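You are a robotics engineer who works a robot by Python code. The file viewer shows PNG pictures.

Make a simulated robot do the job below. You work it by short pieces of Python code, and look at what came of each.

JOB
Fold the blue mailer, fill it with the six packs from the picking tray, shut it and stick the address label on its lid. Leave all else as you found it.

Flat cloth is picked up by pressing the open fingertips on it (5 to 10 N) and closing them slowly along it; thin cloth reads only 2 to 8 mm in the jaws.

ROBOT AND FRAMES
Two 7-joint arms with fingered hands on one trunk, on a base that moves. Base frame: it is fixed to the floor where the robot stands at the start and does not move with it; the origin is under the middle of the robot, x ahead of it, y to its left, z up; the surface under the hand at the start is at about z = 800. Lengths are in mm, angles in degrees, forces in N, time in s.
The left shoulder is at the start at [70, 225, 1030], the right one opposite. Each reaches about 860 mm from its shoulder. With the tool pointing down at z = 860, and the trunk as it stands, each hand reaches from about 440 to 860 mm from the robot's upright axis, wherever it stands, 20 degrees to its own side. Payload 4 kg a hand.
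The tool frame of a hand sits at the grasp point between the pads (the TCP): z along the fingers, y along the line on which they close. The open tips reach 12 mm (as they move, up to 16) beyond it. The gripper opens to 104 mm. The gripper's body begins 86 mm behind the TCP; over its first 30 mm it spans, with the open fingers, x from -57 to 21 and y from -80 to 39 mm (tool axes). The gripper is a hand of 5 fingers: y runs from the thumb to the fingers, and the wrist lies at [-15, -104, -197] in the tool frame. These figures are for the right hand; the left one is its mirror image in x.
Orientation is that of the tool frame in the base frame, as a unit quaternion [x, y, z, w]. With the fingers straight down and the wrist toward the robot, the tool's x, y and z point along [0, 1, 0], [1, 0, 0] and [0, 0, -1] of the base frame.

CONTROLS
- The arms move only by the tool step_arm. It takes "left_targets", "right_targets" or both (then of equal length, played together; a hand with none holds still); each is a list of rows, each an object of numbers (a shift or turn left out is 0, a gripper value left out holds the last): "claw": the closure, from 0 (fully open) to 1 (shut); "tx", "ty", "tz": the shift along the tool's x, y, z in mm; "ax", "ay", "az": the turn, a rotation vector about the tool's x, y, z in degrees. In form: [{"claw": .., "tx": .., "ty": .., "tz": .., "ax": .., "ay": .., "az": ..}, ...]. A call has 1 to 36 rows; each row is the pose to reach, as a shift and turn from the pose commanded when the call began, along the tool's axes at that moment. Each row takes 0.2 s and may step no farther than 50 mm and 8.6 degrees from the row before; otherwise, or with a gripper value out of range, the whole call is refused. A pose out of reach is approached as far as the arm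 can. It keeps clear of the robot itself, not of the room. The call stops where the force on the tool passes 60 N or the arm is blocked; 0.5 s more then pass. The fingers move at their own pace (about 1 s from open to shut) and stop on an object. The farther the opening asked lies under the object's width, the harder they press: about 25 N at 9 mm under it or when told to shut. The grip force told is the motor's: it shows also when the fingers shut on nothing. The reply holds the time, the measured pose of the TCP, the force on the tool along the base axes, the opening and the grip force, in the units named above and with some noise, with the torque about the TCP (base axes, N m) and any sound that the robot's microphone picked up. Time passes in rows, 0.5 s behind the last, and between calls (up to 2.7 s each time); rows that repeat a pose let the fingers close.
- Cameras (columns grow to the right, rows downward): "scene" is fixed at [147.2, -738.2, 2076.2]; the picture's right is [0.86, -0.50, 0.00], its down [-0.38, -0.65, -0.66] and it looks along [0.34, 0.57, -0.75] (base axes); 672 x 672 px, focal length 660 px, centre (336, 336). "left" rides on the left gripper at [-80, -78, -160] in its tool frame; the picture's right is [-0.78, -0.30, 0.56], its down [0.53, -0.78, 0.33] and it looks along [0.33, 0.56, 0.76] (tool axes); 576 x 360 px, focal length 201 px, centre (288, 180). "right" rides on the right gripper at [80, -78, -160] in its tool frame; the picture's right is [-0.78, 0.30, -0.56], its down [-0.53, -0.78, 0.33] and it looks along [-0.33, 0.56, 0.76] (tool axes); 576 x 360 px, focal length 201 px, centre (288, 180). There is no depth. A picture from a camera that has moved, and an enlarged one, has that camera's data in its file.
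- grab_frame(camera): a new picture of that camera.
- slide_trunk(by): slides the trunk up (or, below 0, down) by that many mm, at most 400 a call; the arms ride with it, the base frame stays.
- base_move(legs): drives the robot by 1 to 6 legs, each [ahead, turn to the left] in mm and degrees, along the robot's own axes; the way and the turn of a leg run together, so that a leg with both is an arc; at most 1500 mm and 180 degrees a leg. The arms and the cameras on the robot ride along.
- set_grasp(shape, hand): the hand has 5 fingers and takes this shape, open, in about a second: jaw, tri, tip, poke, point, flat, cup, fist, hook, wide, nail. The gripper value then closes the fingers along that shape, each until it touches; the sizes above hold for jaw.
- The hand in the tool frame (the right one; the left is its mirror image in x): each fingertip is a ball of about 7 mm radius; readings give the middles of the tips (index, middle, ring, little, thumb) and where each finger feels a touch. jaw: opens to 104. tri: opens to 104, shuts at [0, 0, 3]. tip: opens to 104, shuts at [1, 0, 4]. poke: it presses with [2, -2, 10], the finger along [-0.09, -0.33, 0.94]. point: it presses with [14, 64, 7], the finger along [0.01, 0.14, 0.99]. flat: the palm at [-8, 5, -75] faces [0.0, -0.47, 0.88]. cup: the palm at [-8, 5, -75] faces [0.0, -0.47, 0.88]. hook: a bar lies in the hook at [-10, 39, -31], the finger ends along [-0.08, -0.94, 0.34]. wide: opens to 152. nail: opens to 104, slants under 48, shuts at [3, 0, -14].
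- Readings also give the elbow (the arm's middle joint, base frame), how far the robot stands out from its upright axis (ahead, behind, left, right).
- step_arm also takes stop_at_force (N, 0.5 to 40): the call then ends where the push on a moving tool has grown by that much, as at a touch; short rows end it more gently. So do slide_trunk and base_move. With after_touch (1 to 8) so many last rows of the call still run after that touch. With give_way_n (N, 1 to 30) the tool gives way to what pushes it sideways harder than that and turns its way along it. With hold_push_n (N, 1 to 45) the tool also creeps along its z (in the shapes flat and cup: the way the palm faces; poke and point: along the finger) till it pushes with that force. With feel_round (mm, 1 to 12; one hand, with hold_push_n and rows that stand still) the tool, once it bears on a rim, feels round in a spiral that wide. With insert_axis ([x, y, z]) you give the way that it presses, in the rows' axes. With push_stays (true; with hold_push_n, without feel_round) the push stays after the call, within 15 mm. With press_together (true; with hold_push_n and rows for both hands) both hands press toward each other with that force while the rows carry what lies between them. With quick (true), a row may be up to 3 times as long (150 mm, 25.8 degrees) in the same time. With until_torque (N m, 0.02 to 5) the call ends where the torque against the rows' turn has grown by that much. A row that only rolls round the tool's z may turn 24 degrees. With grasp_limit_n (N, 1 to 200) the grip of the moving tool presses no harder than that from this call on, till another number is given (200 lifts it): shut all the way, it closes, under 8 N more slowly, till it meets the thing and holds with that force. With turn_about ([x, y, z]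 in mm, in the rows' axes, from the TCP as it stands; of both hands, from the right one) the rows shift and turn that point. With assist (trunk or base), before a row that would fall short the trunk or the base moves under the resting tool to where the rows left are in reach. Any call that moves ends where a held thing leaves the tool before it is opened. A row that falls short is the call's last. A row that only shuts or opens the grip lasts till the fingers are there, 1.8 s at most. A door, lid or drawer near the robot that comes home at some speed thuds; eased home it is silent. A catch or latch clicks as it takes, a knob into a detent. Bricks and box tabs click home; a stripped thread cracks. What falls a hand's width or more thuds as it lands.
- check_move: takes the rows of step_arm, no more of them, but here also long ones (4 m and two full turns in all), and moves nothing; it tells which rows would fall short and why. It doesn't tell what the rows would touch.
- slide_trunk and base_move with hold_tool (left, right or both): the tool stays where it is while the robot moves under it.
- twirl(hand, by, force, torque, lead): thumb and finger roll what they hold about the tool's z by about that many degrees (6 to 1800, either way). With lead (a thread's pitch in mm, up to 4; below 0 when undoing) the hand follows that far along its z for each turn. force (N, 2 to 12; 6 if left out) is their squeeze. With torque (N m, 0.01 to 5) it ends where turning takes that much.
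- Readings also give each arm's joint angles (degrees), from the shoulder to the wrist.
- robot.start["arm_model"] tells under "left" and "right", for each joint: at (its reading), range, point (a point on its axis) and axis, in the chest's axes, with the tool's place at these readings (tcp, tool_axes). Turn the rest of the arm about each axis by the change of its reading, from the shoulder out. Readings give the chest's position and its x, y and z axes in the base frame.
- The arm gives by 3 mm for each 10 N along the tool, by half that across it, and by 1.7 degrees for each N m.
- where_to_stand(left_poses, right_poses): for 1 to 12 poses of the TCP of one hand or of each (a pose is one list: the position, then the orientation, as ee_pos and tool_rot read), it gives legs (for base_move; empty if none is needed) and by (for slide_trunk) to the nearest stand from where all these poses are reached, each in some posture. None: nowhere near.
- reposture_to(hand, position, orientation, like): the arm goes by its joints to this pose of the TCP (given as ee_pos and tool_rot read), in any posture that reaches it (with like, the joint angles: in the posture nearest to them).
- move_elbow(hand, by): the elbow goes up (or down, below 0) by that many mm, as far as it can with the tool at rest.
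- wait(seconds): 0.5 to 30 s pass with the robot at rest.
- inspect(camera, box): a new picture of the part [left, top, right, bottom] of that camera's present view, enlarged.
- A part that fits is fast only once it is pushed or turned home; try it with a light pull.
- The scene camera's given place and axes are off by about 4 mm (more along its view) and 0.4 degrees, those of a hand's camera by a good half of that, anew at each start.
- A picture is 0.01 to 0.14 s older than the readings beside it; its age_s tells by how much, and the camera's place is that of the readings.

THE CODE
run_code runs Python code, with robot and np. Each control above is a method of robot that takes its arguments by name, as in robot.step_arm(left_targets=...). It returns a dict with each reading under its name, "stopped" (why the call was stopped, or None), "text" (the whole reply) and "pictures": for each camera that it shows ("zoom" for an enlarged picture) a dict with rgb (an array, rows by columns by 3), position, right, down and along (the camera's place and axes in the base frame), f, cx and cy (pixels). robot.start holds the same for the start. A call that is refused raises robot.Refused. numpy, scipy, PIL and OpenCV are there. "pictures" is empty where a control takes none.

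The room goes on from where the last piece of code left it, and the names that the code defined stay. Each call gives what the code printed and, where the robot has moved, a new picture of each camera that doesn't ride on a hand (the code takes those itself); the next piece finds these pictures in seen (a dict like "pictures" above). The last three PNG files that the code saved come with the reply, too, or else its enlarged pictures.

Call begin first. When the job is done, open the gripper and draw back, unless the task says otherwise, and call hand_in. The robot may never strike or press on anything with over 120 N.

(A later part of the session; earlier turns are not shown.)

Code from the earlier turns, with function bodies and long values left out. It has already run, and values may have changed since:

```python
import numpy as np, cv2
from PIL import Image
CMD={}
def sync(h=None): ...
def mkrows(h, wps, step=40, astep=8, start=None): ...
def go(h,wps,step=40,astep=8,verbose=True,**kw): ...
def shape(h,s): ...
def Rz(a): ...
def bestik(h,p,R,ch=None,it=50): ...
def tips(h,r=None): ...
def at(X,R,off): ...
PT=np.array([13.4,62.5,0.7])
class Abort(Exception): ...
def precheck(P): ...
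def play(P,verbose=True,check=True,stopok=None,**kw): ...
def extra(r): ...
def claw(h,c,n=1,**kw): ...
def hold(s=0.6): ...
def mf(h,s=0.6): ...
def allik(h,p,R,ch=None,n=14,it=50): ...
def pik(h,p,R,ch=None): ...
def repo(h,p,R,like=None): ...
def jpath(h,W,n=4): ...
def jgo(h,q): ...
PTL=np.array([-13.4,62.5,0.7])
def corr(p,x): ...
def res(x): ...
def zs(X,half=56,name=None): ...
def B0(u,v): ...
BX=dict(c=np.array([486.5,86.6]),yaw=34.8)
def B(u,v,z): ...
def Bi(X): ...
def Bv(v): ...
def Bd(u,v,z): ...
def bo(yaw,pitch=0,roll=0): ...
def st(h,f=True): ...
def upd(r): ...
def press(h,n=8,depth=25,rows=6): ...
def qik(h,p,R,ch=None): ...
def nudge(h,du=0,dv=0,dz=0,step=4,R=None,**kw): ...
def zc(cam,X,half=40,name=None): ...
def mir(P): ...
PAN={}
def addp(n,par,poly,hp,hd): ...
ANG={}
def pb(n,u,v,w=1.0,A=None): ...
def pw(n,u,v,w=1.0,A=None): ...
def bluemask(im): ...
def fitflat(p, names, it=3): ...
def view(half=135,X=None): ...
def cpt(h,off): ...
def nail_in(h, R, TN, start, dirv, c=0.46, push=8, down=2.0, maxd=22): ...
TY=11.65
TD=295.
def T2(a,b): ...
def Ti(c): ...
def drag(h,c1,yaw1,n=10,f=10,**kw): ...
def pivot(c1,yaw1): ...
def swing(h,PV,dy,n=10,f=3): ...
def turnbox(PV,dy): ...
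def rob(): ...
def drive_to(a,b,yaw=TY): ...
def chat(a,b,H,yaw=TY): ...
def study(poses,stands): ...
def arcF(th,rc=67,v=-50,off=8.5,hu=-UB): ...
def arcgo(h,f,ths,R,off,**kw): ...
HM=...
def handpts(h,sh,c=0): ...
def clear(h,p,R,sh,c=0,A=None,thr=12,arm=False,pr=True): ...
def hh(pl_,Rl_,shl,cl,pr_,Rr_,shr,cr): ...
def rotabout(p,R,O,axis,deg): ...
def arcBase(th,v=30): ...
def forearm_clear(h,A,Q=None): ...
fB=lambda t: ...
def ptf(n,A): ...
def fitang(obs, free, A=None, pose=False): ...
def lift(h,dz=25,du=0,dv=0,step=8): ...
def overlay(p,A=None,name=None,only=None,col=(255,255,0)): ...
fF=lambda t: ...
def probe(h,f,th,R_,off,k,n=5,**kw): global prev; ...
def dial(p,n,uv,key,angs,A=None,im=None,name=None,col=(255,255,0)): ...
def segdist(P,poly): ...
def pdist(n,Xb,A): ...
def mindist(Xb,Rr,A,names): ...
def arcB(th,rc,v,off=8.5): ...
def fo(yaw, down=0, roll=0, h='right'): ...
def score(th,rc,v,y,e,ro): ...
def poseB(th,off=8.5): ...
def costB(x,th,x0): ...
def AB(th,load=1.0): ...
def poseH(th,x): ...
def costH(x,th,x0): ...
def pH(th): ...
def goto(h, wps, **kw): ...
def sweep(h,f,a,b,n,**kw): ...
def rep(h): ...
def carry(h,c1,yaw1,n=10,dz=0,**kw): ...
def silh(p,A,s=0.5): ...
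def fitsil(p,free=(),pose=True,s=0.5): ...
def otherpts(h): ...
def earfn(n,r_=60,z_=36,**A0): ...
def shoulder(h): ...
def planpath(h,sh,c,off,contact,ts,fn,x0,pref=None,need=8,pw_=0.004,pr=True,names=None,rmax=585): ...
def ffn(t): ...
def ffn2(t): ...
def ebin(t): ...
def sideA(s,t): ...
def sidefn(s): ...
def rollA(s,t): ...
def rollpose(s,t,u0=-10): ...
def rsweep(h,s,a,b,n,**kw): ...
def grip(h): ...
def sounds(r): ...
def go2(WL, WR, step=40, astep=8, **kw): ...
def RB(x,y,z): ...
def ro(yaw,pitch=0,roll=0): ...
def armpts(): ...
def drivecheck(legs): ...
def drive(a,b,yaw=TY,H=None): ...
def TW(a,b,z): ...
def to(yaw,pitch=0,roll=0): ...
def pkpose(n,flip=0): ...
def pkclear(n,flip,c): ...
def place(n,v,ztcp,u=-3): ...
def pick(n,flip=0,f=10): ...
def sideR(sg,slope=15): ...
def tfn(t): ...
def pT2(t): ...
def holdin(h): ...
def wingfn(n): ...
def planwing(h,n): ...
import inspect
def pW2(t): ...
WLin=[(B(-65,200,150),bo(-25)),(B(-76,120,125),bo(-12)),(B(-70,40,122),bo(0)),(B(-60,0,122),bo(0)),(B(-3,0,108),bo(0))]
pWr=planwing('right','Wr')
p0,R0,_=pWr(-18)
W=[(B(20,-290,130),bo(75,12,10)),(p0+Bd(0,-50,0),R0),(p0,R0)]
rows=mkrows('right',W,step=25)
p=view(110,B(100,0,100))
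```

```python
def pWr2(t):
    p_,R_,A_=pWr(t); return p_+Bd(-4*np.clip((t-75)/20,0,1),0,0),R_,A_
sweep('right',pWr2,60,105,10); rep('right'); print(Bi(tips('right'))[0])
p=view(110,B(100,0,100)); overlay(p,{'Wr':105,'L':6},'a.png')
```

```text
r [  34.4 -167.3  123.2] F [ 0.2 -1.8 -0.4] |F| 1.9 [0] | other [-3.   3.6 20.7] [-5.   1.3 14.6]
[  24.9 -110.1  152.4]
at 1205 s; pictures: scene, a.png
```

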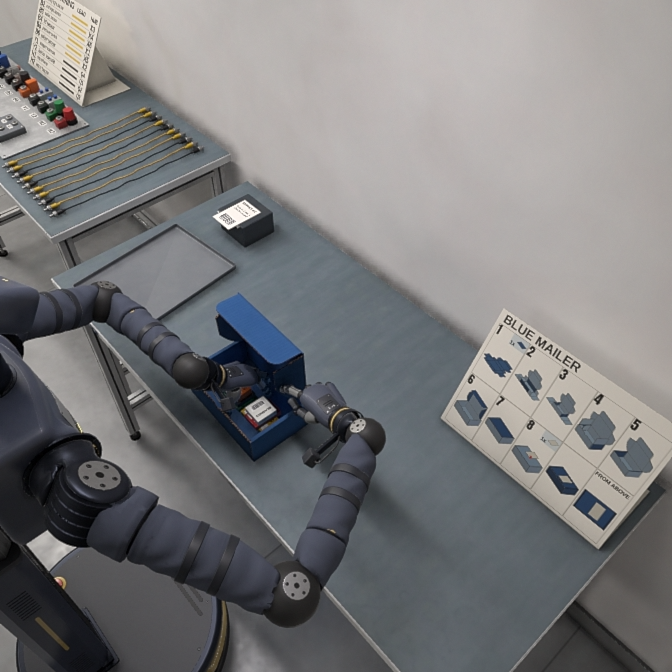

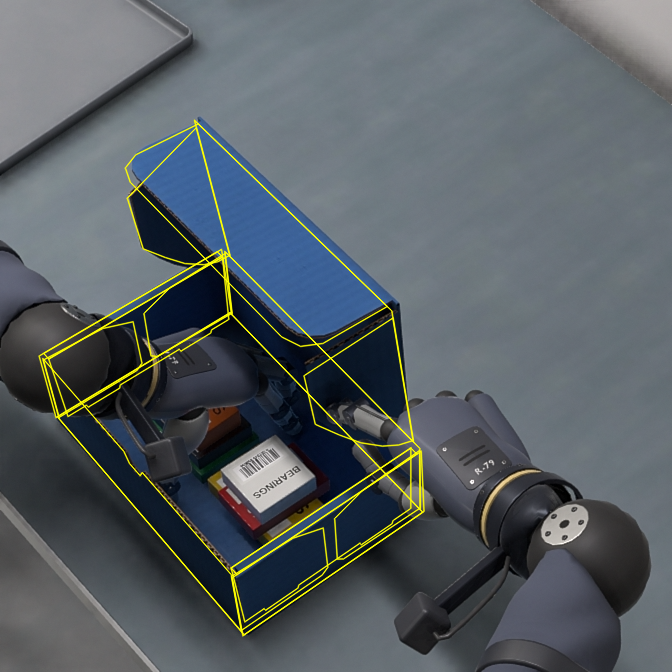

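```python
sweep('right',pWr2,105,120,4); rep('right'); print(Bi(tips('right'))[0]); hold(6); rep('right')
sweep('right',pWr2,120,70,10)
goto('right',[(CMD['right'][0]+Bd(0,-50,10),None)])
hold(1.5)
p=view(100,B(50,0,130)); Image.fromarray(p['rgb']).save('c.png'); overlay(p,{'Wr':92,'L':3},'d.png',only=['L','Wr','Wl','T'])
```

```text
r [  36.2 -152.6  125. ] F [-0.5 -1.9  0.1] |F| 2.0 [0] | other [-3.7  3.8 20.6] [-5.1  1.2 14.9]
[ 27.7 -95.7 154.1]
r [  36.1 -152.3  125.1] F [-0.7 -0.6  0.3] |F| 1.0 [0] | other [-2.2  2.6 19.9] [-4.8  1.2 15. ]
at 1220 s; pictures: scene, c.png, d.png
```

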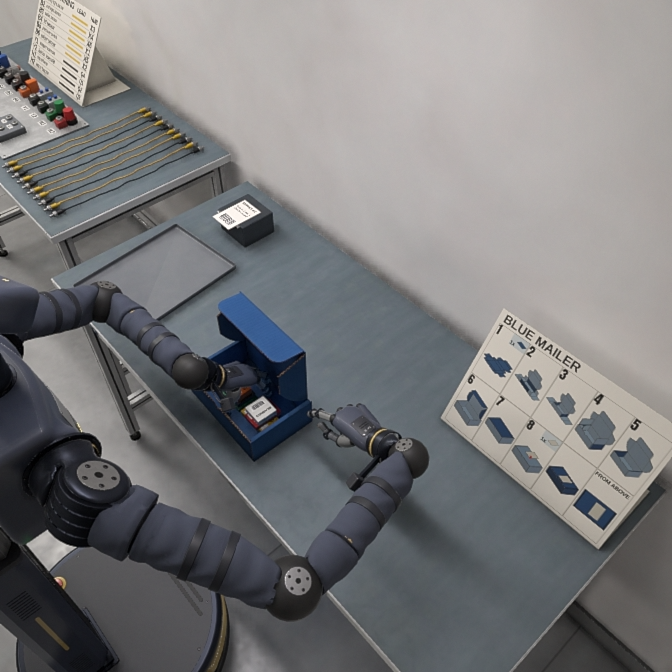

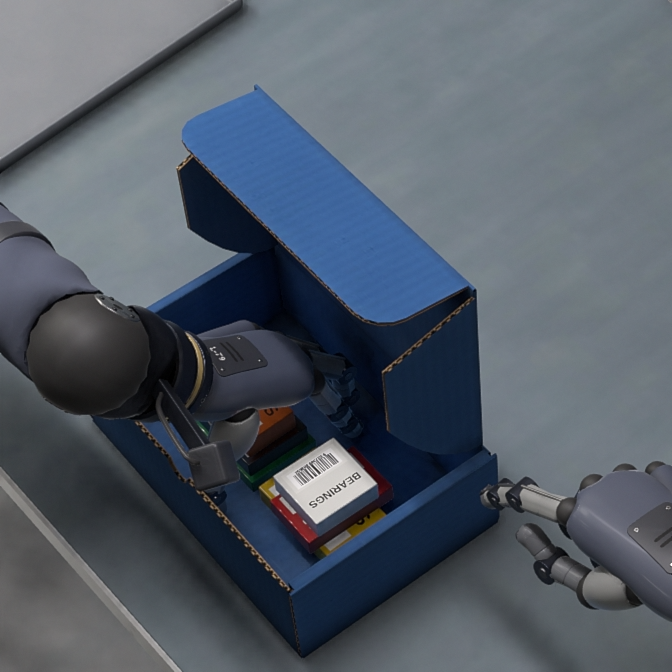

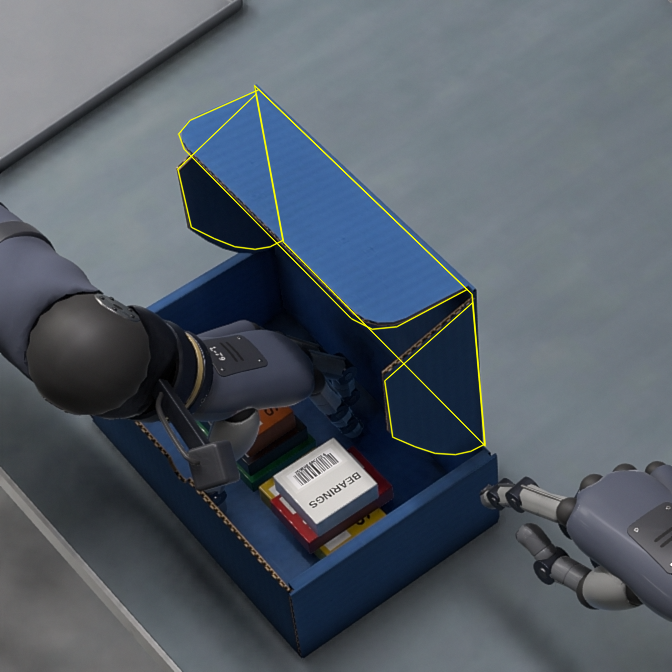

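```python
ANG['Wr']=94; ANG['L']=2.5; ANG['T']=81
lift('left',25)
goto('left',[(B(-3,0,108),bo(0)),(B(-60,0,122),bo(0)),(B(-70,40,122),bo(0)),(B(-76,120,125),bo(-12)),(B(-65,210,150),bo(-25))],step=35)
shape('left','point')
p=view(130,B(60,0,100)); fitsil(p,['L','T']); overlay(p,None,'a.png')
for L_,T_ in [(55,100),(60,105),(62,108),(64,108),(66,108),(68,108),(70,100),(80,95),(90,90)]:
    A=dict(ANG,L=L_,T=T_); print(L_,T_,pb('T',319,0,1,A),pb('T',390,0,0,A))
print(pb('F',-159,0,2),pb('F',-159,0,0),PAN['F']['poly'])
```

```text
!! off left [  1.1   1.6 -11.5] 1.5
fit [428.3 133.3] 9.54 table [151.4  44.1] {'L': 2.5, 'T': 81.3} 1969
55 100 [-44.4   0.  173.6] [-77.1   0.  110.6]
60 105 [-52.2   0.  162.1] [-73.5   0.   94.3]
62 108 [-55.1   0.  157.3] [-70.3   0.   87.9]
64 108 [-57.7   0.  152.4] [-70.6   0.   82.5]
66 108 [-60.2   0.  147.4] [-70.6   0.   77.1]
68 108 [-62.6   0.  142.3] [-70.5   0.   71.7]
70 100 [-64.7   0.  137.1] [-80.    0.   67.8]
80 95 [-72.7   0.  110.4] [-81.8   0.   40. ]
90 90 [-75.9   0.   82.7] [-78.9   0.   11.8]
[-80.8   0.   78.2] [-82.8   0.   78.2] [[ -81.8 -123. ]
 [ -81.8  123. ]
 [-158.6  123. ]
 [-158.6   12. ]
 [-149.     7. ]
 [-149.    -7. ]
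 [-158.6  -12. ]
 [-158.6 -123. ]]
at 1229 s; pictures: scene, a.png
```

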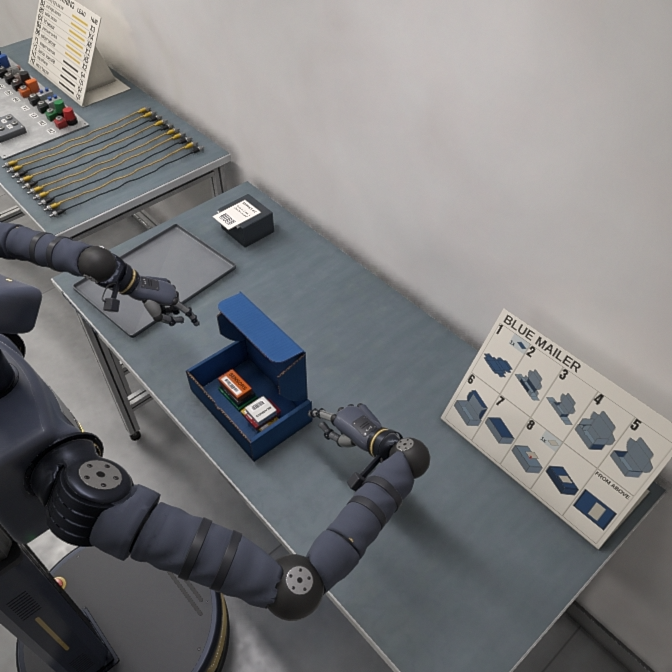

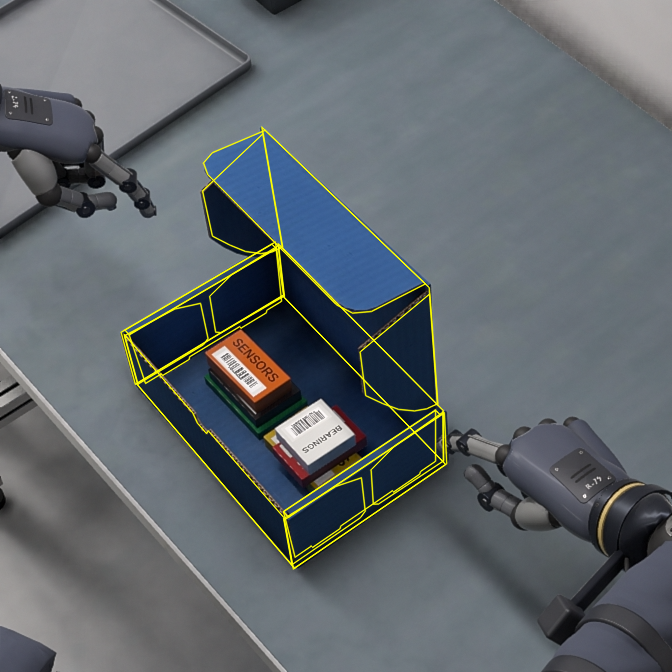

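```python
r=upd(robot.base_move(legs=[[-75,0]])); sync(); print(r['stopped'],Ti(rob()[0]),rob()[1],Bi(shoulder('left')))
def lidfn(t):
    A=dict(ANG,L=t); return pw('L',293,-45,-7,A),A
pL=planpath('right','point',0,PT,['idxD'],[-6,10,30,50,70,92],lidfn,[95,35,0],pref=lambda t:np.array([np.interp(t,[0,90],[95,80]),np.interp(t,[0,90],[35,25]),np.interp(t,[0,60],[10,0])]),rmax=590,pw_=0.02,need=10)
RBr=bo(-55,22,0)
for X,A in [(B(-91,38,60),dict(L=45)),(pw('T',350,38,-7,dict(ANG,L=60,T=84)),dict(L=60,T=84)),(pw('T',350,38,-7,dict(ANG,L=62,T=110)),dict(L=62,T=110)),(pw('T',350,38,-7,dict(ANG,L=72,T=103)),dict(L=72,T=103))]:
    p_=at(X,RBr,PTL); print(Bi(X),qik('left',p_,RBr),clear('left',p_,RBr,'point',0,A,pr=False,thr=20),hh(p_,RBr,'point',0,*pL(A['L'])[:2],'point',0))
```

```text
None [-405.1   58.9] 11.7 [-498.2  223.5  364.8]
-6 [68.7 34.7 14.2] min thbP -3.5 contact -1.1 hand 284 [59, 27, -37, 55, 114, -72, -61] 587
10 [74.6 36.5  2.8] min thbP -3.5 contact -0.7 hand 261 [52, 34, -38, 74, 114, -63, -61] 537
30 [ 84.   37.6 -15. ] min thbD -3.6 contact -0.5 hand 235 [42, 43, -38, 91, 114, -49, -69] 476
50 [ 88.   40.3 -23.1] min thbD -4.4 contact -0.5 hand 215 [30, 45, -32, 100, 114, -43, -79] 443
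70 [94.4 16.6 -0. ] min idxM 7.4 contact -0.5 hand 206 [58, 42, -56, 85, 112, -71, -63] 497
92 [83.3 12.  -1.9] min idxM 7.9 contact -0.5 hand 212 [55, 50, -64, 99, 102, -53, -49] 446
[-91.  38.  60.] ([51, 58, -81, 121, 45, -21, 18], np.float64(0.0)) [('F', 'ringP', -4.3), ('EFl', 'litM', 1.0), ('Wl', 'palm', 19.3), ('Sl', 'litM', -1.2), ('Rl', 'litP', -0.5), ('Il', 'litP', -0.5)] (156.5, 'idxD', 'idxD')
[-77.5  38.  142.4] ([59, 60, -75, 125, 60, -30, 13], np.float64(0.0)) [('L', 'litP', 8.3), ('T', 'idxD', -0.5), ('Wl', 'litP', 16.2)] (83.6, 'idxD', 'idxD')
[-68.1  38.  128. ] ([59, 59, -76, 123, 60, -29, 11], np.float64(0.0)) [('L', 'litP', -4.7), ('T', 'ringP', -2.6), ('Wl', 'litP', 1.6)] (79.9, 'idxD', 'idxD')
[-78.2  38.  102. ] ([55, 59, -78, 123, 54, -26, 13], np.float64(0.0)) [('F', 'idxD', 16.0), ('L', 'litP', -5.4), ('T', 'ringP', -3.6), ('Wl', 'litP', 0.5)] (81.0, 'idxD', 'idxD')
at 1230 s; pictures: scene
```

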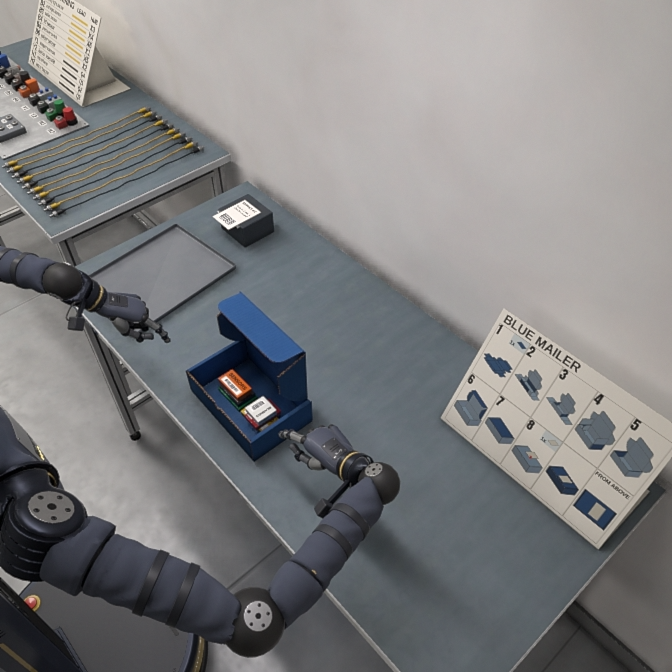

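```python
def mind(h,sh,X,R_,off,A,contact=('idxD',)):
    P,Rr,N=handpts(h,sh,0); p=at(X,R_,off); Xw=p+R_.apply(P); Xb=Bi(Xw); mk=np.array([n not in contact for n in N])
    a=(Xw[:,:2]@Rz(TY).apply([1,0,0])[:2])-TD
    d=np.where(a>0,Xb[:,2],np.hypot(a,np.maximum(Xb[:,2],0)))-Rr
    for n in PAN: d=np.minimum(d,pdist(n,Xb,A)-Rr)
    i=np.where(mk)[0][d[mk].argmin()]
    return d[i],N[i],np.linalg.norm(Xw[N.index('wrist')]-shoulder(h)),d[~mk].min()
print(HM[('point',0)] if ('point',0) in HM else [k for k in HM])
for t in [-4,20,45,70,92]:
    A=dict(ANG,L=t); X=pw('L',297,-85,-7,A); o=[]
    for y in (60,75,90,105):
        for pt in (5,20,35):
            for rl in (-15,5,25):
                d,n,rw,dc=mind('right','point',X,bo(y,pt,rl),PT,A)
                if rw<598: o.append((round(d,1),n,y,pt,rl,round(rw),round(dc,1)))
    o.sort(reverse=True); print(t,o[:6])
for X,A in [(B(-91,38,60),dict(L=45)),(pw('T',350,38,-7,dict(ANG,L=62,T=110)),dict(L=62,T=110))]:
    for y in (-45,-30,-20):
        for pt in (25,40,55):
            for rl in (-15,0,15):
                d,n,rw,dc=mind('left','point',X,bo(y,pt,rl),PTL,dict(ANG,**A))
                if d>6: print(y,pt,rl,round(d,1),n,round(rw),round(dc,1),qik('left',at(X,bo(y,pt,rl),PTL),bo(y,pt,rl))[0])
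    print()
```

```text
[[(9, 50, -33), (12, 57, -9), (13.4, 62.5, 0.7)], [(-10, 31, -30), (-9, 2, -31), (-9, -4, -47)], [(-26, 25, -36), (-25, -2, -39), (-25, -7.5, -55)], [(-40, 17, -47), (-38, -3, -46), (-37, -8, -62)], [(14, -16, -48), (17, 15, -24), (18, 31, -27)]]
-4 [(np.float64(-0.8), 'idxM', 60, 35, 25, 587, np.float64(-0.8)), (np.float64(-1.8), 'thbD', 75, 20, 5, 580, np.float64(-1.2)), (np.float64(-1.8), 'thbD', 60, 20, 25, 585, np.float64(-0.5)), (np.float64(-3.2), 'thbD', 75, 5, 5, 586, np.float64(-0.9)), (np.float64(-3.7), 'thbD', 60, 5, 25, 595, np.float64(-0.5)), (np.float64(-4.0), 'idxP', 75, 35, 5, 583, np.float64(-1.4))]
20 [(np.float64(5.3), 'idxM', 75, 5, 25, 591, np.float64(-0.5)), (np.float64(4.5), 'idxM', 90, 5, 5, 577, np.float64(-0.5)), (np.float64(4.3), 'thbD', 75, 20, 25, 589, np.float64(-0.5)), (np.float64(3.9), 'idxM', 90, 20, 5, 581, np.float64(-0.5)), (np.float64(3.3), 'idxM', 75, 35, 25, 596, np.float64(-0.5)), (np.float64(3.1), 'idxM', 90, 35, 5, 591, np.float64(-0.5))]
45 [(np.float64(8.7), 'idxM', 90, 5, 25, 588, np.float64(-0.5)), (np.float64(8.5), 'idxM', 105, 5, 5, 568, np.float64(-0.5)), (np.float64(7.5), 'idxM', 105, 20, 5, 584, np.float64(-0.5)), (np.float64(7.4), 'idxM', 90, 20, 25, 595, np.float64(-0.5)), (np.float64(7.4), 'idxM', 75, 5, 25, 539, np.float64(-0.5)), (np.float64(7.3), 'idxM', 90, 5, 5, 523, np.float64(-0.5))]
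70 [(np.float64(9.3), 'idxM', 105, 5, 5, 534, np.float64(-0.5)), (np.float64(9.1), 'idxM', 105, 5, 25, 597, np.float64(-0.5)), (np.float64(8.7), 'idxM', 90, 5, 5, 490, np.float64(-0.5)), (np.float64(8.6), 'idxM', 90, 5, 25, 556, np.float64(-0.5)), (np.float64(8.3), 'idxM', 105, 5, -15, 468, np.float64(-0.5)), (np.float64(8.1), 'idxM', 75, 5, 5, 442, np.float64(-0.5))]
92 [(np.float64(8.7), 'idxM', 105, 5, -15, 464, np.float64(-0.5)), (np.float64(8.7), 'idxM', 90, 5, -15, 417, np.float64(-0.5)), (np.float64(8.7), 'idxM', 75, 5, -15, 371, np.float64(-0.5)), (np.float64(8.7), 'idxM', 60, 5, -15, 330, np.float64(-0.5)), (np.float64(8.5), 'idxM', 105, 5, 5, 529, np.float64(-0.5)), (np.float64(8.5), 'idxM', 90, 5, 5, 485, np.float64(-0.5))]
-45 25 0 6.1 idxM 327 0.7 [40, 57, -76, 126, 12, -28, 47]
-45 25 15 8.0 idxM 300 0.7 [38, 53, -78, 132, -9, -47, 52]
-45 40 0 7.1 idxM 359 0.7 [17, 53, -58, 119, -26, -11, 69]
-45 40 15 8.9 idxM 335 0.7 [21, 52, -70, 124, -44, -33, 76]
-45 55 0 7.3 litP 410 0.7 [-10, 27, -22, 108, -57, 20, 77]
-45 55 15 9.0 thenar 388 0.7 [12, 47, -65, 113, -91, -32, 116]
-30 25 -15 6.4 idxM 325 0.7 [34, 57, -71, 126, 5, -29, 65]
-30 25 0 7.9 idxM 297 0.7 [35, 52, -76, 132, -8, -50, 66]
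-30 25 15 9.2 idxM 288 0.7 [35, 43, -81, 134, -19, -71, 60]
-30 40 -15 7.4 idxM 358 0.7 [11, 50, -54, 119, -31, -13, 82]
-30 40 0 9.0 idxM 331 0.7 [19, 50, -69, 125, -42, -37, 84]
-30 40 15 10.3 idxM 323 0.7 [23, 44, -79, 127, -47, -59, 74]
-30 55 -15 7.9 idxM 409 0.7 [-13, 22, -19, 108, -60, 21, 85]
-30 55 0 9.6 idxM 385 0.7 [10, 45, -64, 114, -86, -34, 117]
-30 55 15 10.9 idxM 378 0.7 [15, 41, -76, 115, -77, -55, 97]
-20 25 -15 7.6 idxM 305 0.7 [30, 53, -72, 131, -9, -43, 77]
-20 25 0 8.8 idxM 289 0.7 [33, 45, -78, 134, -15, -66, 71]
-20 25 15 9.6 idxM 294 0.7 [32, 35, -80, 133, -24, -85, 61]
-20 40 -15 8.8 idxM 340 0.7 [13, 49, -62, 123, -44, -30, 93]
-20 40 0 10.0 idxM 323 0.7 [21, 45, -75, 127, -45, -55, 84]
-20 40 15 10.9 idxM 328 0.7 [21, 36, -80, 126, -50, -73, 72]
-20 55 -15 9.3 idxM 393 0.7 [8, 44, -61, 112, -94, -30, 132]
-20 55 0 10.7 idxM 378 0.7 [13, 41, -72, 115, -77, -50, 106]
-20 55 15 11.6 idxM 382 0.7 [15, 35, -79, 114, -75, -68, 90]

-45 25 15 7.7 idxM 281 -0.5 [50, 54, -76, 135, 8, -52, 47]
-45 40 0 6.5 idxM 332 -0.5 [33, 58, -64, 125, -6, -17, 61]
-45 40 15 8.3 idxM 303 -0.5 [33, 55, -71, 131, -25, -37, 66]
-45 55 15 8.2 idxM 348 -0.5 [14, 48, -58, 122, -68, -26, 96]
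-30 25 -15 6.1 idxM 306 -0.5 [45, 58, -71, 130, 22, -34, 59]
-30 25 0 7.6 idxM 277 -0.5 [47, 52, -74, 136, 8, -56, 62]
-30 25 15 8.9 idxM 265 -0.5 [48, 43, -79, 139, -4, -77, 58]
-30 40 -15 6.7 idxM 327 -0.5 [26, 55, -60, 126, -12, -20, 74]
-30 40 0 8.4 idxM 297 -0.5 [31, 53, -70, 132, -24, -43, 75]
-30 40 15 9.7 idxM 286 -0.5 [33, 45, -77, 134, -32, -64, 67]
-30 55 -15 6.7 idxM 371 -0.5 [0, 39, -34, 117, -46, 2, 86]
-30 55 0 8.5 idxM 343 -0.5 [14, 47, -59, 123, -64, -31, 99]
-30 55 15 9.8 idxM 333 -0.5 [23, 43, -75, 125, -62, -55, 86]
-20 25 -15 7.3 idxM 282 -0.5 [42, 53, -71, 135, 7, -49, 73]
-20 25 0 8.5 idxM 266 -0.5 [46, 45, -77, 138, -1, -73, 69]
-20 25 15 9.4 idxM 270 -0.5 [47, 34, -81, 137, -10, -93, 61]
-20 40 -15 8.0 idxM 305 -0.5 [25, 52, -65, 130, -25, -37, 84]
-20 40 0 9.4 idxM 287 -0.5 [31, 46, -74, 134, -30, -60, 76]
-20 40 15 10.2 idxM 291 -0.5 [30, 36, -78, 133, -37, -79, 64]
-20 55 -15 8.1 idxM 351 -0.5 [6, 43, -49, 121, -67, -21, 107]
-20 55 0 9.5 idxM 334 -0.5 [20, 44, -71, 124, -62, -51, 94]
-20 55 15 10.4 idxM 337 -0.5 [22, 36, -77, 124, -63, -69, 80]
at 1230 s; pictures: none, as the robot has not moved
```

```python
r=upd(robot.base_move(legs=[[30,0]])); sync(); print(r['stopped'],Ti(rob()[0]),rob()[1],Bi(shoulder('left')))
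def lidfn(t):
    A=dict(ANG,L=t); return pw('L',297,np.interp(t,[0,90],[-88,-80]),-7,A),A
pL=planpath('right','point',0,PT,['idxD','idxM'],[-5,10,30,50,70,92],lidfn,[85,18,8],pref=lambda t:np.array([np.interp(t,[0,30,90],[85,90,85]),np.interp(t,[0,90],[18,10]),np.interp(t,[0,60],[8,0])]),rmax=592,pw_=0.03,need=7)
p0,R0,_=pL(-5)
WR=[(B(10,-270,190),R0),(p0+Bd(8,-70,0),R0),(p0+Bd(8,0,0),R0),(p0,R0)]
for r_ in mkrows('right',WR,step=30): print(Bi(r_[0]),clear('right',r_[0],r_[1],'point',0,pr=False,thr=14,arm=True))
RBr=bo(-42,36,10)
WL=[(at(B(-125,120,110),RBr,PTL),RBr),(at(B(-115,38,62),RBr,PTL),RBr),(at(B(-98,38,60),RBr,PTL),RBr)]
for r_ in mkrows('left',WL,step=30): print(Bi(r_[0]),qik('left',r_[0],r_[1])[0],clear('left',r_[0],r_[1],'point',0,pr=False,thr=14,arm=True))
print(precheck({'left':mkrows('left',WL)})[0],precheck({'right':mkrows('right',WR)})[0])
```

```text
None [-373.3   60.1] 11.7 [-462.2  225.4  364. ]
-5 [81.5 23.7 11.3] min idxP 3.2 contact -0.5 hand 299 [69, 31, -47, 51, 116, -87, -64] 595
10 [90.8 19.5 10.9] min thbD 6.6 contact -0.5 hand 281 [72, 31, -53, 52, 118, -92, -66] 592
30 [90.4 15.9  5.3] min thbD 8.0 contact -0.5 hand 260 [67, 43, -54, 77, 117, -81, -58] 524
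50 [88.6 14.   1.7] min thbD 11.0 contact -0.5 hand 245 [61, 51, -55, 94, 114, -71, -54] 467
70 [87.3 12.3  0.2] min thbD 14.9 contact -0.5 hand 239 [57, 56, -58, 102, 110, -63, -52] 434
92 [85.7 10.1  0.1] min thbP 13.1 contact -0.5 hand 244 [53, 57, -62, 104, 105, -57, -52] 424
[   8.3 -253.8  138.6] []
[   9.1 -261.9  164.3] []
[  10. -270.  190.] []
[  32.1 -259.2  189.5] []
[  54.2 -248.3  189. ] []
[  76.3 -237.5  188.5] []
[  98.4 -226.6  188. ] []
[ 120.5 -215.8  187.4] []
[ 120.5 -192.5  187.4] []
[ 120.5 -169.1  187.4] []
[ 120.5 -145.8  187.4] []
[ 112.5 -145.8  187.4] []
[-116.5  201.   133.6] [61, 75, -71, 142, 48, -56, 45] []
[-126.1  191.9  119.1] [53, 78, -73, 143, 31, -47, 51] []
[-135.8  182.9  104.7] [43, 80, -74, 143, 8, -39, 61] []
[-145.5  173.8   90.2] [33, 80, -75, 143, -19, -34, 75] []
[-155.1  164.7   75.7] [23, 79, -74, 142, -48, -33, 92] []
[-152.6  144.2   63.7] [21, 73, -73, 141, -45, -35, 85] []
[-150.1  123.7   51.7] [21, 67, -74, 139, -43, -37, 80] []
[-147.6  103.2   39.7] [20, 62, -75, 137, -41, -39, 76] []
[-145.1   82.7   27.7] [20, 57, -76, 134, -41, -41, 74] []
[-128.1   82.7   25.7] [22, 56, -75, 132, -38, -39, 73] [('F', 'idxD', 7.7)]
False True
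at 1231 s; pictures: scene
```

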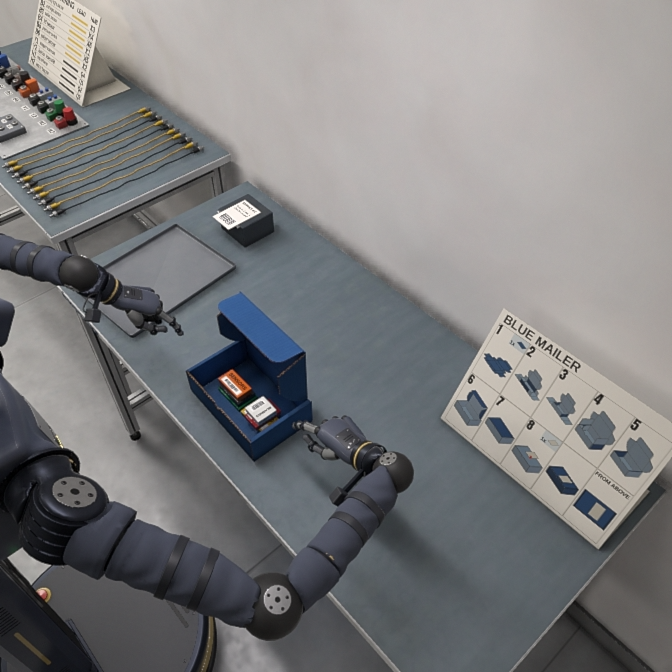

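```python
WL=[(B(-85,150,135),bo(-38,15,4)),(at(B(-100,38,135),RBr,PTL),RBr),(at(B(-104,38,60),RBr,PTL),RBr)]
for r_ in mkrows('left',WL,step=30): print(Bi(r_[0]),qik('left',r_[0],r_[1])[0],clear('left',r_[0],r_[1],'point',0,pr=False,thr=16,arm=True))
ok=precheck({'left':mkrows('left',WL)}); print(ok)
if ok[0]:
    goto('left',WL,step=25); goto('right',WR,step=30); rep('left'); print(Bi(tips('left'))[0],Bi(tips('right'))[0])
    p=view(130,B(30,0,100)); Image.fromarray(p['rgb']).save('c.png')
```

```text
[-99.5 190.  143.7] [66, 69, -71, 138, 54, -60, 42] []
[-92.3 170.  139.4] [63, 68, -71, 138, 47, -56, 41] []
[-85. 150. 135.] [60, 66, -72, 138, 40, -51, 41] []
[-100.   127.6  123.6] [51, 65, -73, 142, 20, -48, 50] []
[-115.1  105.2  112.1] [42, 63, -74, 143, -1, -48, 58] []
[-130.1   82.7  100.7] [32, 59, -76, 143, -23, -47, 65] []
[-131.5   82.7   75.7] [28, 58, -76, 140, -28, -44, 67] []
[-132.8   82.7   50.7] [25, 57, -76, 137, -34, -42, 70] [('F', 'idxD', 13.6)]
[-134.1   82.7   25.7] [21, 56, -75, 133, -39, -40, 73] [('F', 'idxD', 13.7)]
(True, 'every row is in reach\nleft fingertips at the last pose, as now bent (base frame): [[316.0, 152.0, 862.0], [247.0, 213.0, 870.0], [248.0, 228.0, 875.0], [251.0, 240.0, 880.0], [278.0, 167.0, 864.0]]')
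l [-135.5   81.7   27.2] F [0.  0.2 0.2] |F| 0.3 [] | other [0.1 0.1 0.1] [ 111.1 -144.7  188.1]
[-106.4   37.5   61.3] [105.8 -87.  215.8]
at 1237 s; pictures: scene, c.png
```

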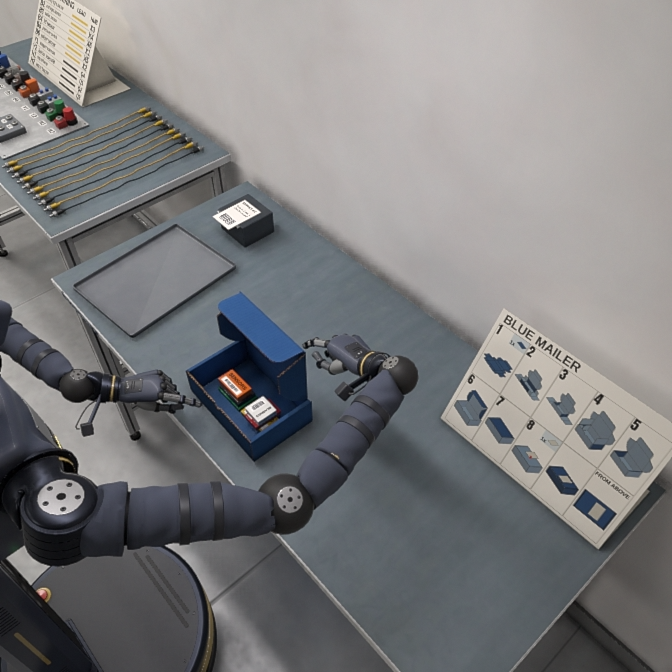

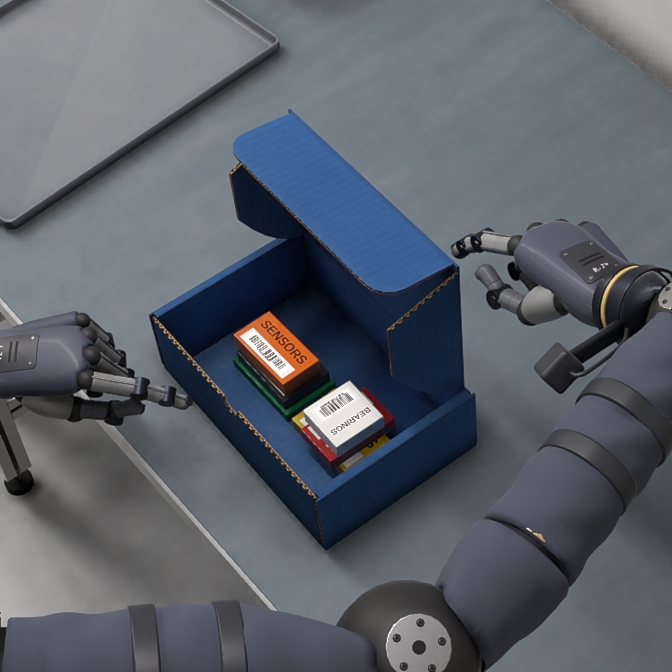

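```python
goto('left',[(at(B(-100,-55,62),RBr,PTL),RBr)],step=25)
T_=Bi(tips('left'))[0]; print(T_)
go('left',[(CMD['left'][0]+Bd(-90.6-T_[0],0,0),None)],step=3,verbose=False); rep('left'); print(Bi(tips('left'))[0])
sweep('right',pL,-5,15,7); rep('right')
p=view(130,B(30,0,100)); overlay(p,{'L':15},'a.png')
sweep('right',pL,15,30,5); rep('right')
p=view(130,B(30,0,100)); overlay(p,{'L':30},'b.png')
```

```text
[-100.7  -53.6   63. ]
l [-120.1   -9.3   29.1] F [-1.3 -0.  -0.1] |F| 1.4 [0] | other [ 0.1 -0.4  0.2] [ 111.  -144.8  188.3]
[-91.5 -53.4  63.7]
r [  72.2 -147.1  192.7] F [ 1.5 -0.9 -0.2] |F| 1.7 [0] | other [-0.9  0.2  0.1] [-120.1   -9.8   29.2]
r [  37.  -145.6  187.7] F [ 1.9 -1.2  0.4] |F| 2.3 [0] | other [-2.1 -0.   0.1] [-120.4   -9.5   29.2]
at 1246 s; pictures: scene, a.png, b.png
```

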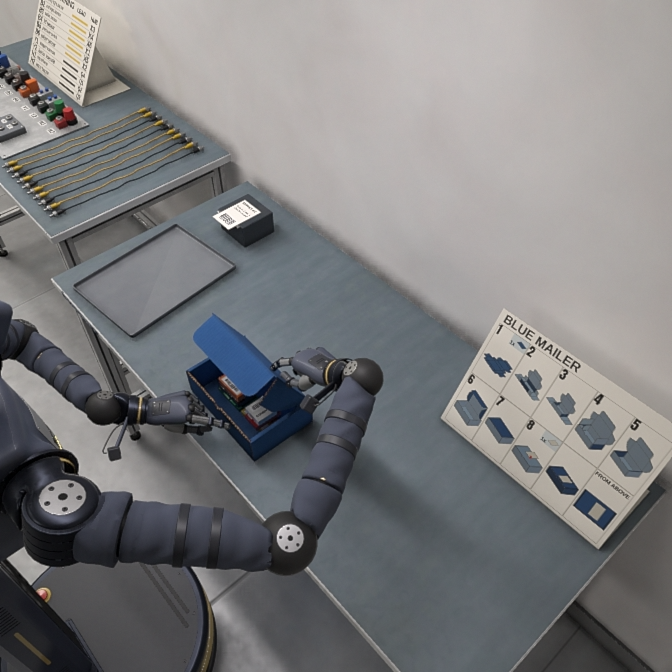

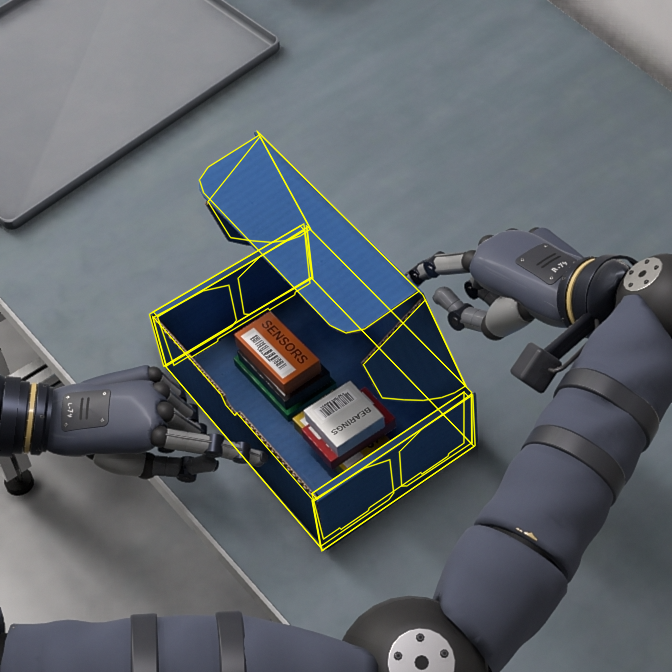

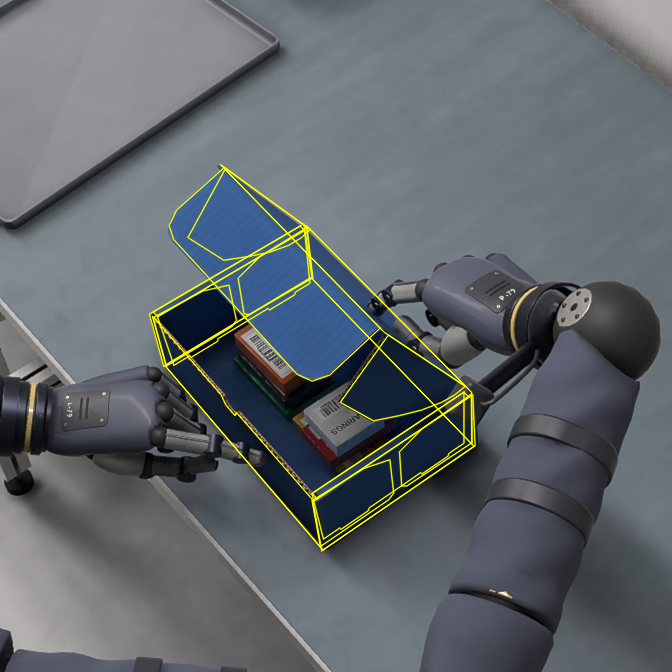

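```python
for t in (40,52):
    sweep('right',pL,t-11,t,4); rep('right')
p=view(110,B(0,0,90)); Image.fromarray(p['rgb']).save('c.png'); overlay(p,{'L':52},'a.png')
q=zc('left',B(-20,40,100),140,'b.png')
```

```text
r [  15.8 -144.8  176.3] F [ 1.8 -0.8  1.1] |F| 2.3 [0] | other [-1.7 -0.2 -0.5] [-120.    -9.4   29.2]
r [  -6.9 -145.9  158.7] F [ 1.2 -0.8  1. ] |F| 1.8 [0] | other [-1.2  0.3  0. ] [-120.1   -9.1   29.3]
at 1249 s; pictures: scene, c.png, a.png, b.png
```

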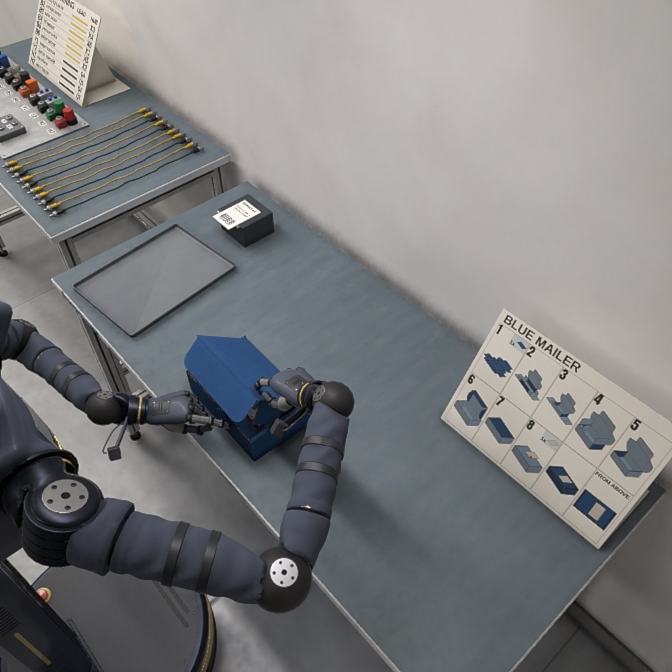

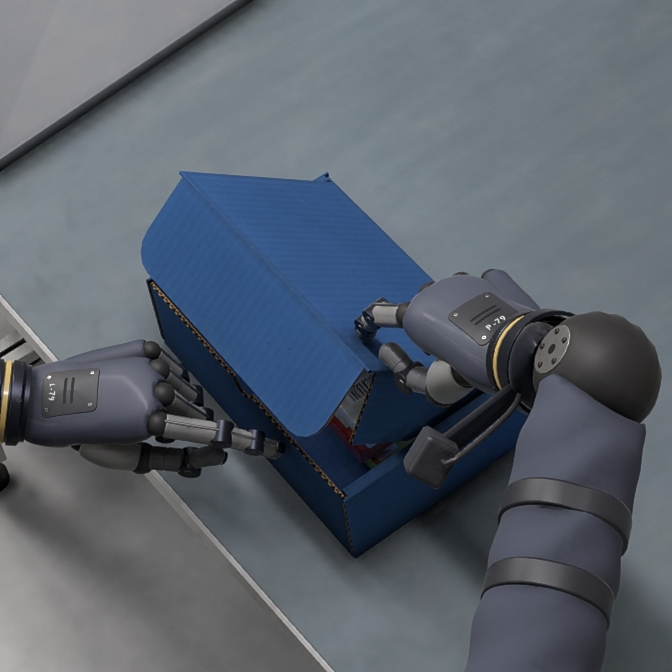

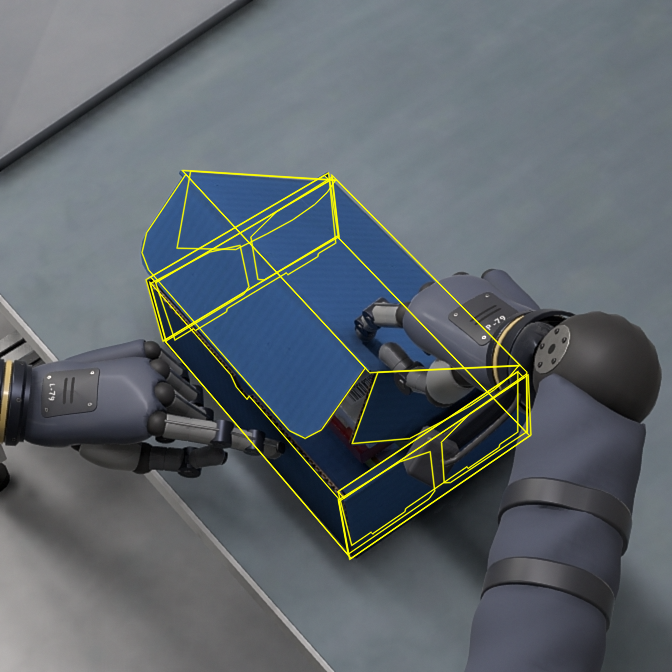

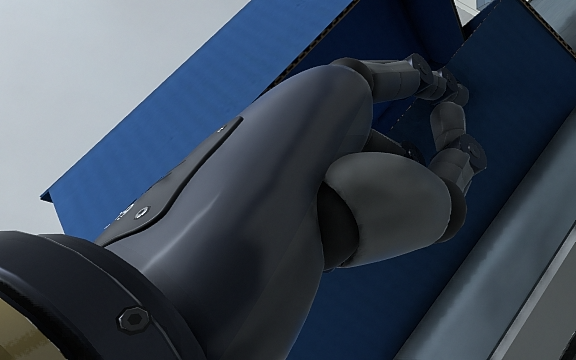

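```python
ANG['L']=52
goto('left',[(at(B(-125,-45,66),RBr,PTL),RBr),(at(B(-122,-20,118),RBr,PTL),RBr)],step=15)
p=view(110,B(0,0,90)); fitsil(p,['L','T']); overlay(p,None,'a.png')
def flapfn(L_,T_): 
    A=dict(ANG,L=L_,T=T_); return pw('T',369,-20,-7,A),A
for L_,T_ in [(61,70),(61,82),(61,107),(65,107),(69,106)]:
    X,A=flapfn(L_,T_); p_=at(X,RBr,PTL); print(L_,T_,Bi(X),'tip',pb('T',390,0,0,A),qik('left',p_,RBr),clear('left',p_,RBr,'point',0,A,pr=False,thr=9),hh(p_,RBr,'point',0,*pL(L_)[:2],'point',0))
print(Bi(tips('left'))[0],Bi(CMD['left'][0]+CMD['left'][1].apply(PTL)))
```

```text
fit [424.3 132.4] 7.63 table [147.3  44. ] {'L': 53.7, 'T': 84.4} 1561
61 70 [-97.4 -20.  134.1] tip [-109.2    0.   115.4] ([28, 45, -72, 141, -20, -55, 54], np.float64(0.0)) [('T', 'idxD', -0.5)] (78.9, 'idxD', 'idxD')
61 82 [-91.1 -20.  125.6] tip [-98.8   0.  104.8] ([28, 45, -72, 139, -20, -53, 55], np.float64(0.0)) [('T', 'idxD', -0.5)] (77.0, 'idxD', 'idxD')
61 107 [-73.2 -20.  112.9] tip [-71.3   0.   90.9] ([29, 44, -72, 135, -20, -50, 56], np.float64(0.0)) [('T', 'idxD', -0.5)] (71.7, 'idxD', 'idxD')
65 107 [-75.2 -20.  101.9] tip [-71.8   0.   80. ] ([27, 44, -72, 134, -22, -48, 57], np.float64(0.0)) [('T', 'idxD', -0.5)] (71.5, 'idxD', 'idxD')
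69 106 [-77.4 -20.   91. ] tip [-72.8   0.   69.3] ([26, 44, -73, 132, -25, -47, 58], np.float64(0.0)) [('F', 'idxD', 5.4), ('T', 'idxD', -0.5)] (71.5, 'idxD', 'idxD')
[-116.6  -22.6  117.5] [-117.1  -23.7  118. ]
at 1251 s; pictures: scene, a.png
```

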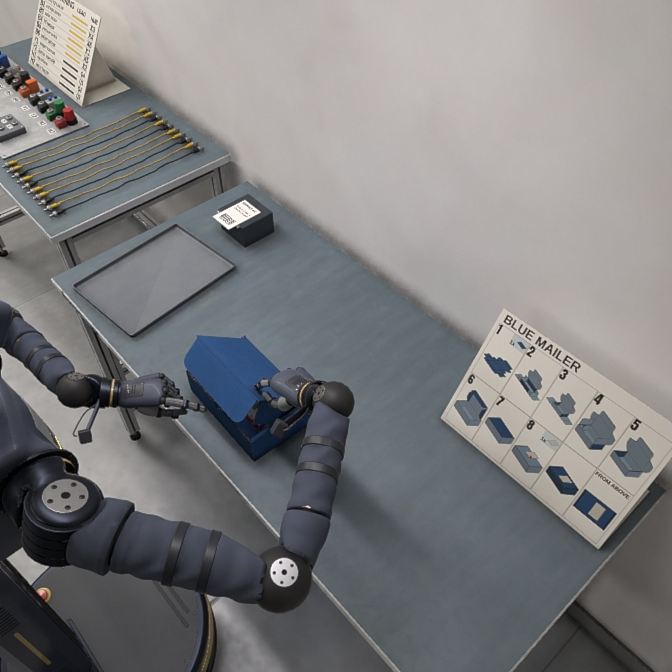

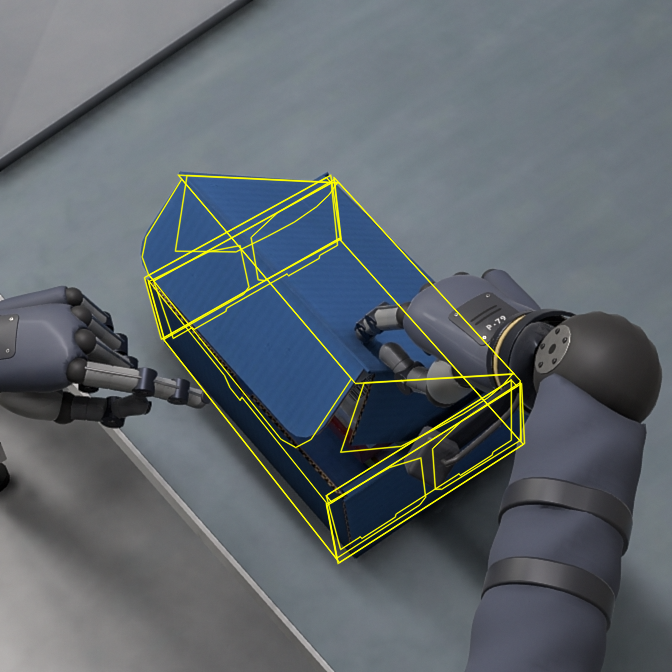

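```python
BX['c']=np.array([428.3,133.3]); BX['yaw']=9.54; ANG['L']=52; ANG['T']=82
Image.fromarray(p['rgb']).save('c.png')
obs=[(p,'F',-158.6,-123,(345,496)),(p,'F',-158.6,123,(149,281)),(p,'F',-82,-123,(356,556)),(p,'L',319,115.7,(181,173)),(p,'L',319,-115.7,(369,371)),(p,'B',158,123,(326,175))]
A=fitang(obs,['L'],pose=True); ANG['L']=round(float(A['L']),1)
overlay(p,None,'a.png',only=['F','L','T','Wr','B'])
```

```text
{'L': 52.7} res [-1.1 -0.1 -0.3  2.  -1.7 -2.2 -1.2  0.3  2.6  0.5  1.7 -0.3] [429.4 134.6] 10.8
at 1251 s; pictures: c.png, a.png
```

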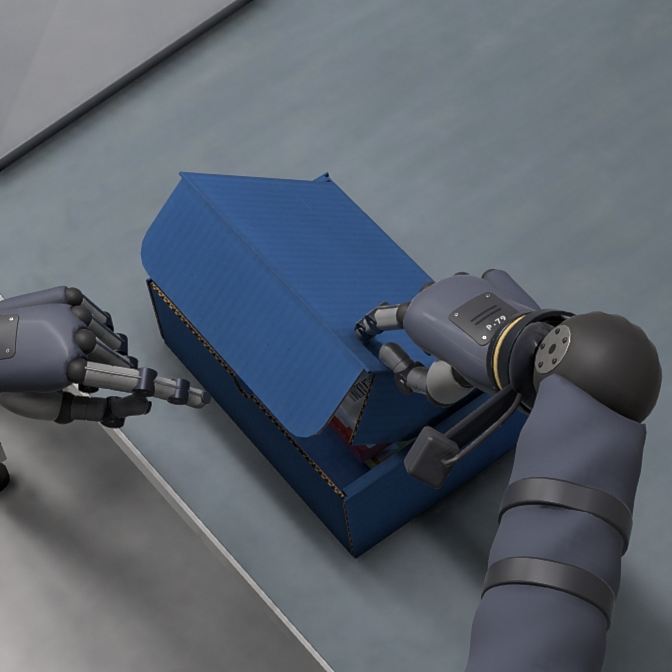

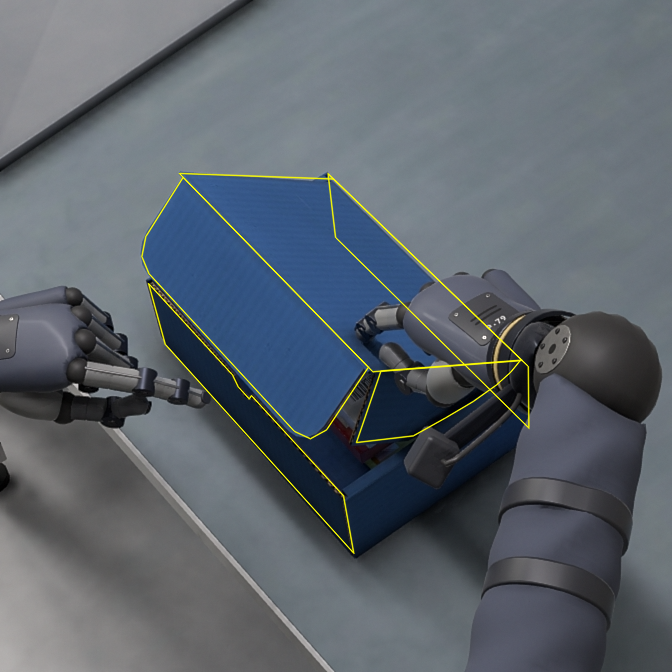

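```python
BX['c']=np.array([429.2,133.8]); BX['yaw']=10.5
RBr=bo(-42,36,10)
sweep('right',pL,52,61,3)
def pF(L_,T_): return at(flapfn(L_,T_)[0],RBr,PTL)
goto('left',[(pF(61,68),RBr)],step=10)
play({'left':[(pF(61,T_),RBr,None) for T_ in np.linspace(68,107,9)[1:]]},verbose=False); rep('left'); print(Bi(tips('left'))[0])
p=view(100,B(-20,0,90)); Image.fromarray(p['rgb']).save('c.png'); overlay(p,{'L':61,'T':107},'a.png',only=['F','L','T','Wr'])
```

```text
l [-103.8   23.6   77. ] F [-2.7 -0.1  1. ] |F| 2.9 [0] | other [0.6 0.3 0.2] [ -21.7 -145.   142.8]
[-74.8 -21.8 112.7]
at 1257 s; pictures: scene, c.png, a.png
```

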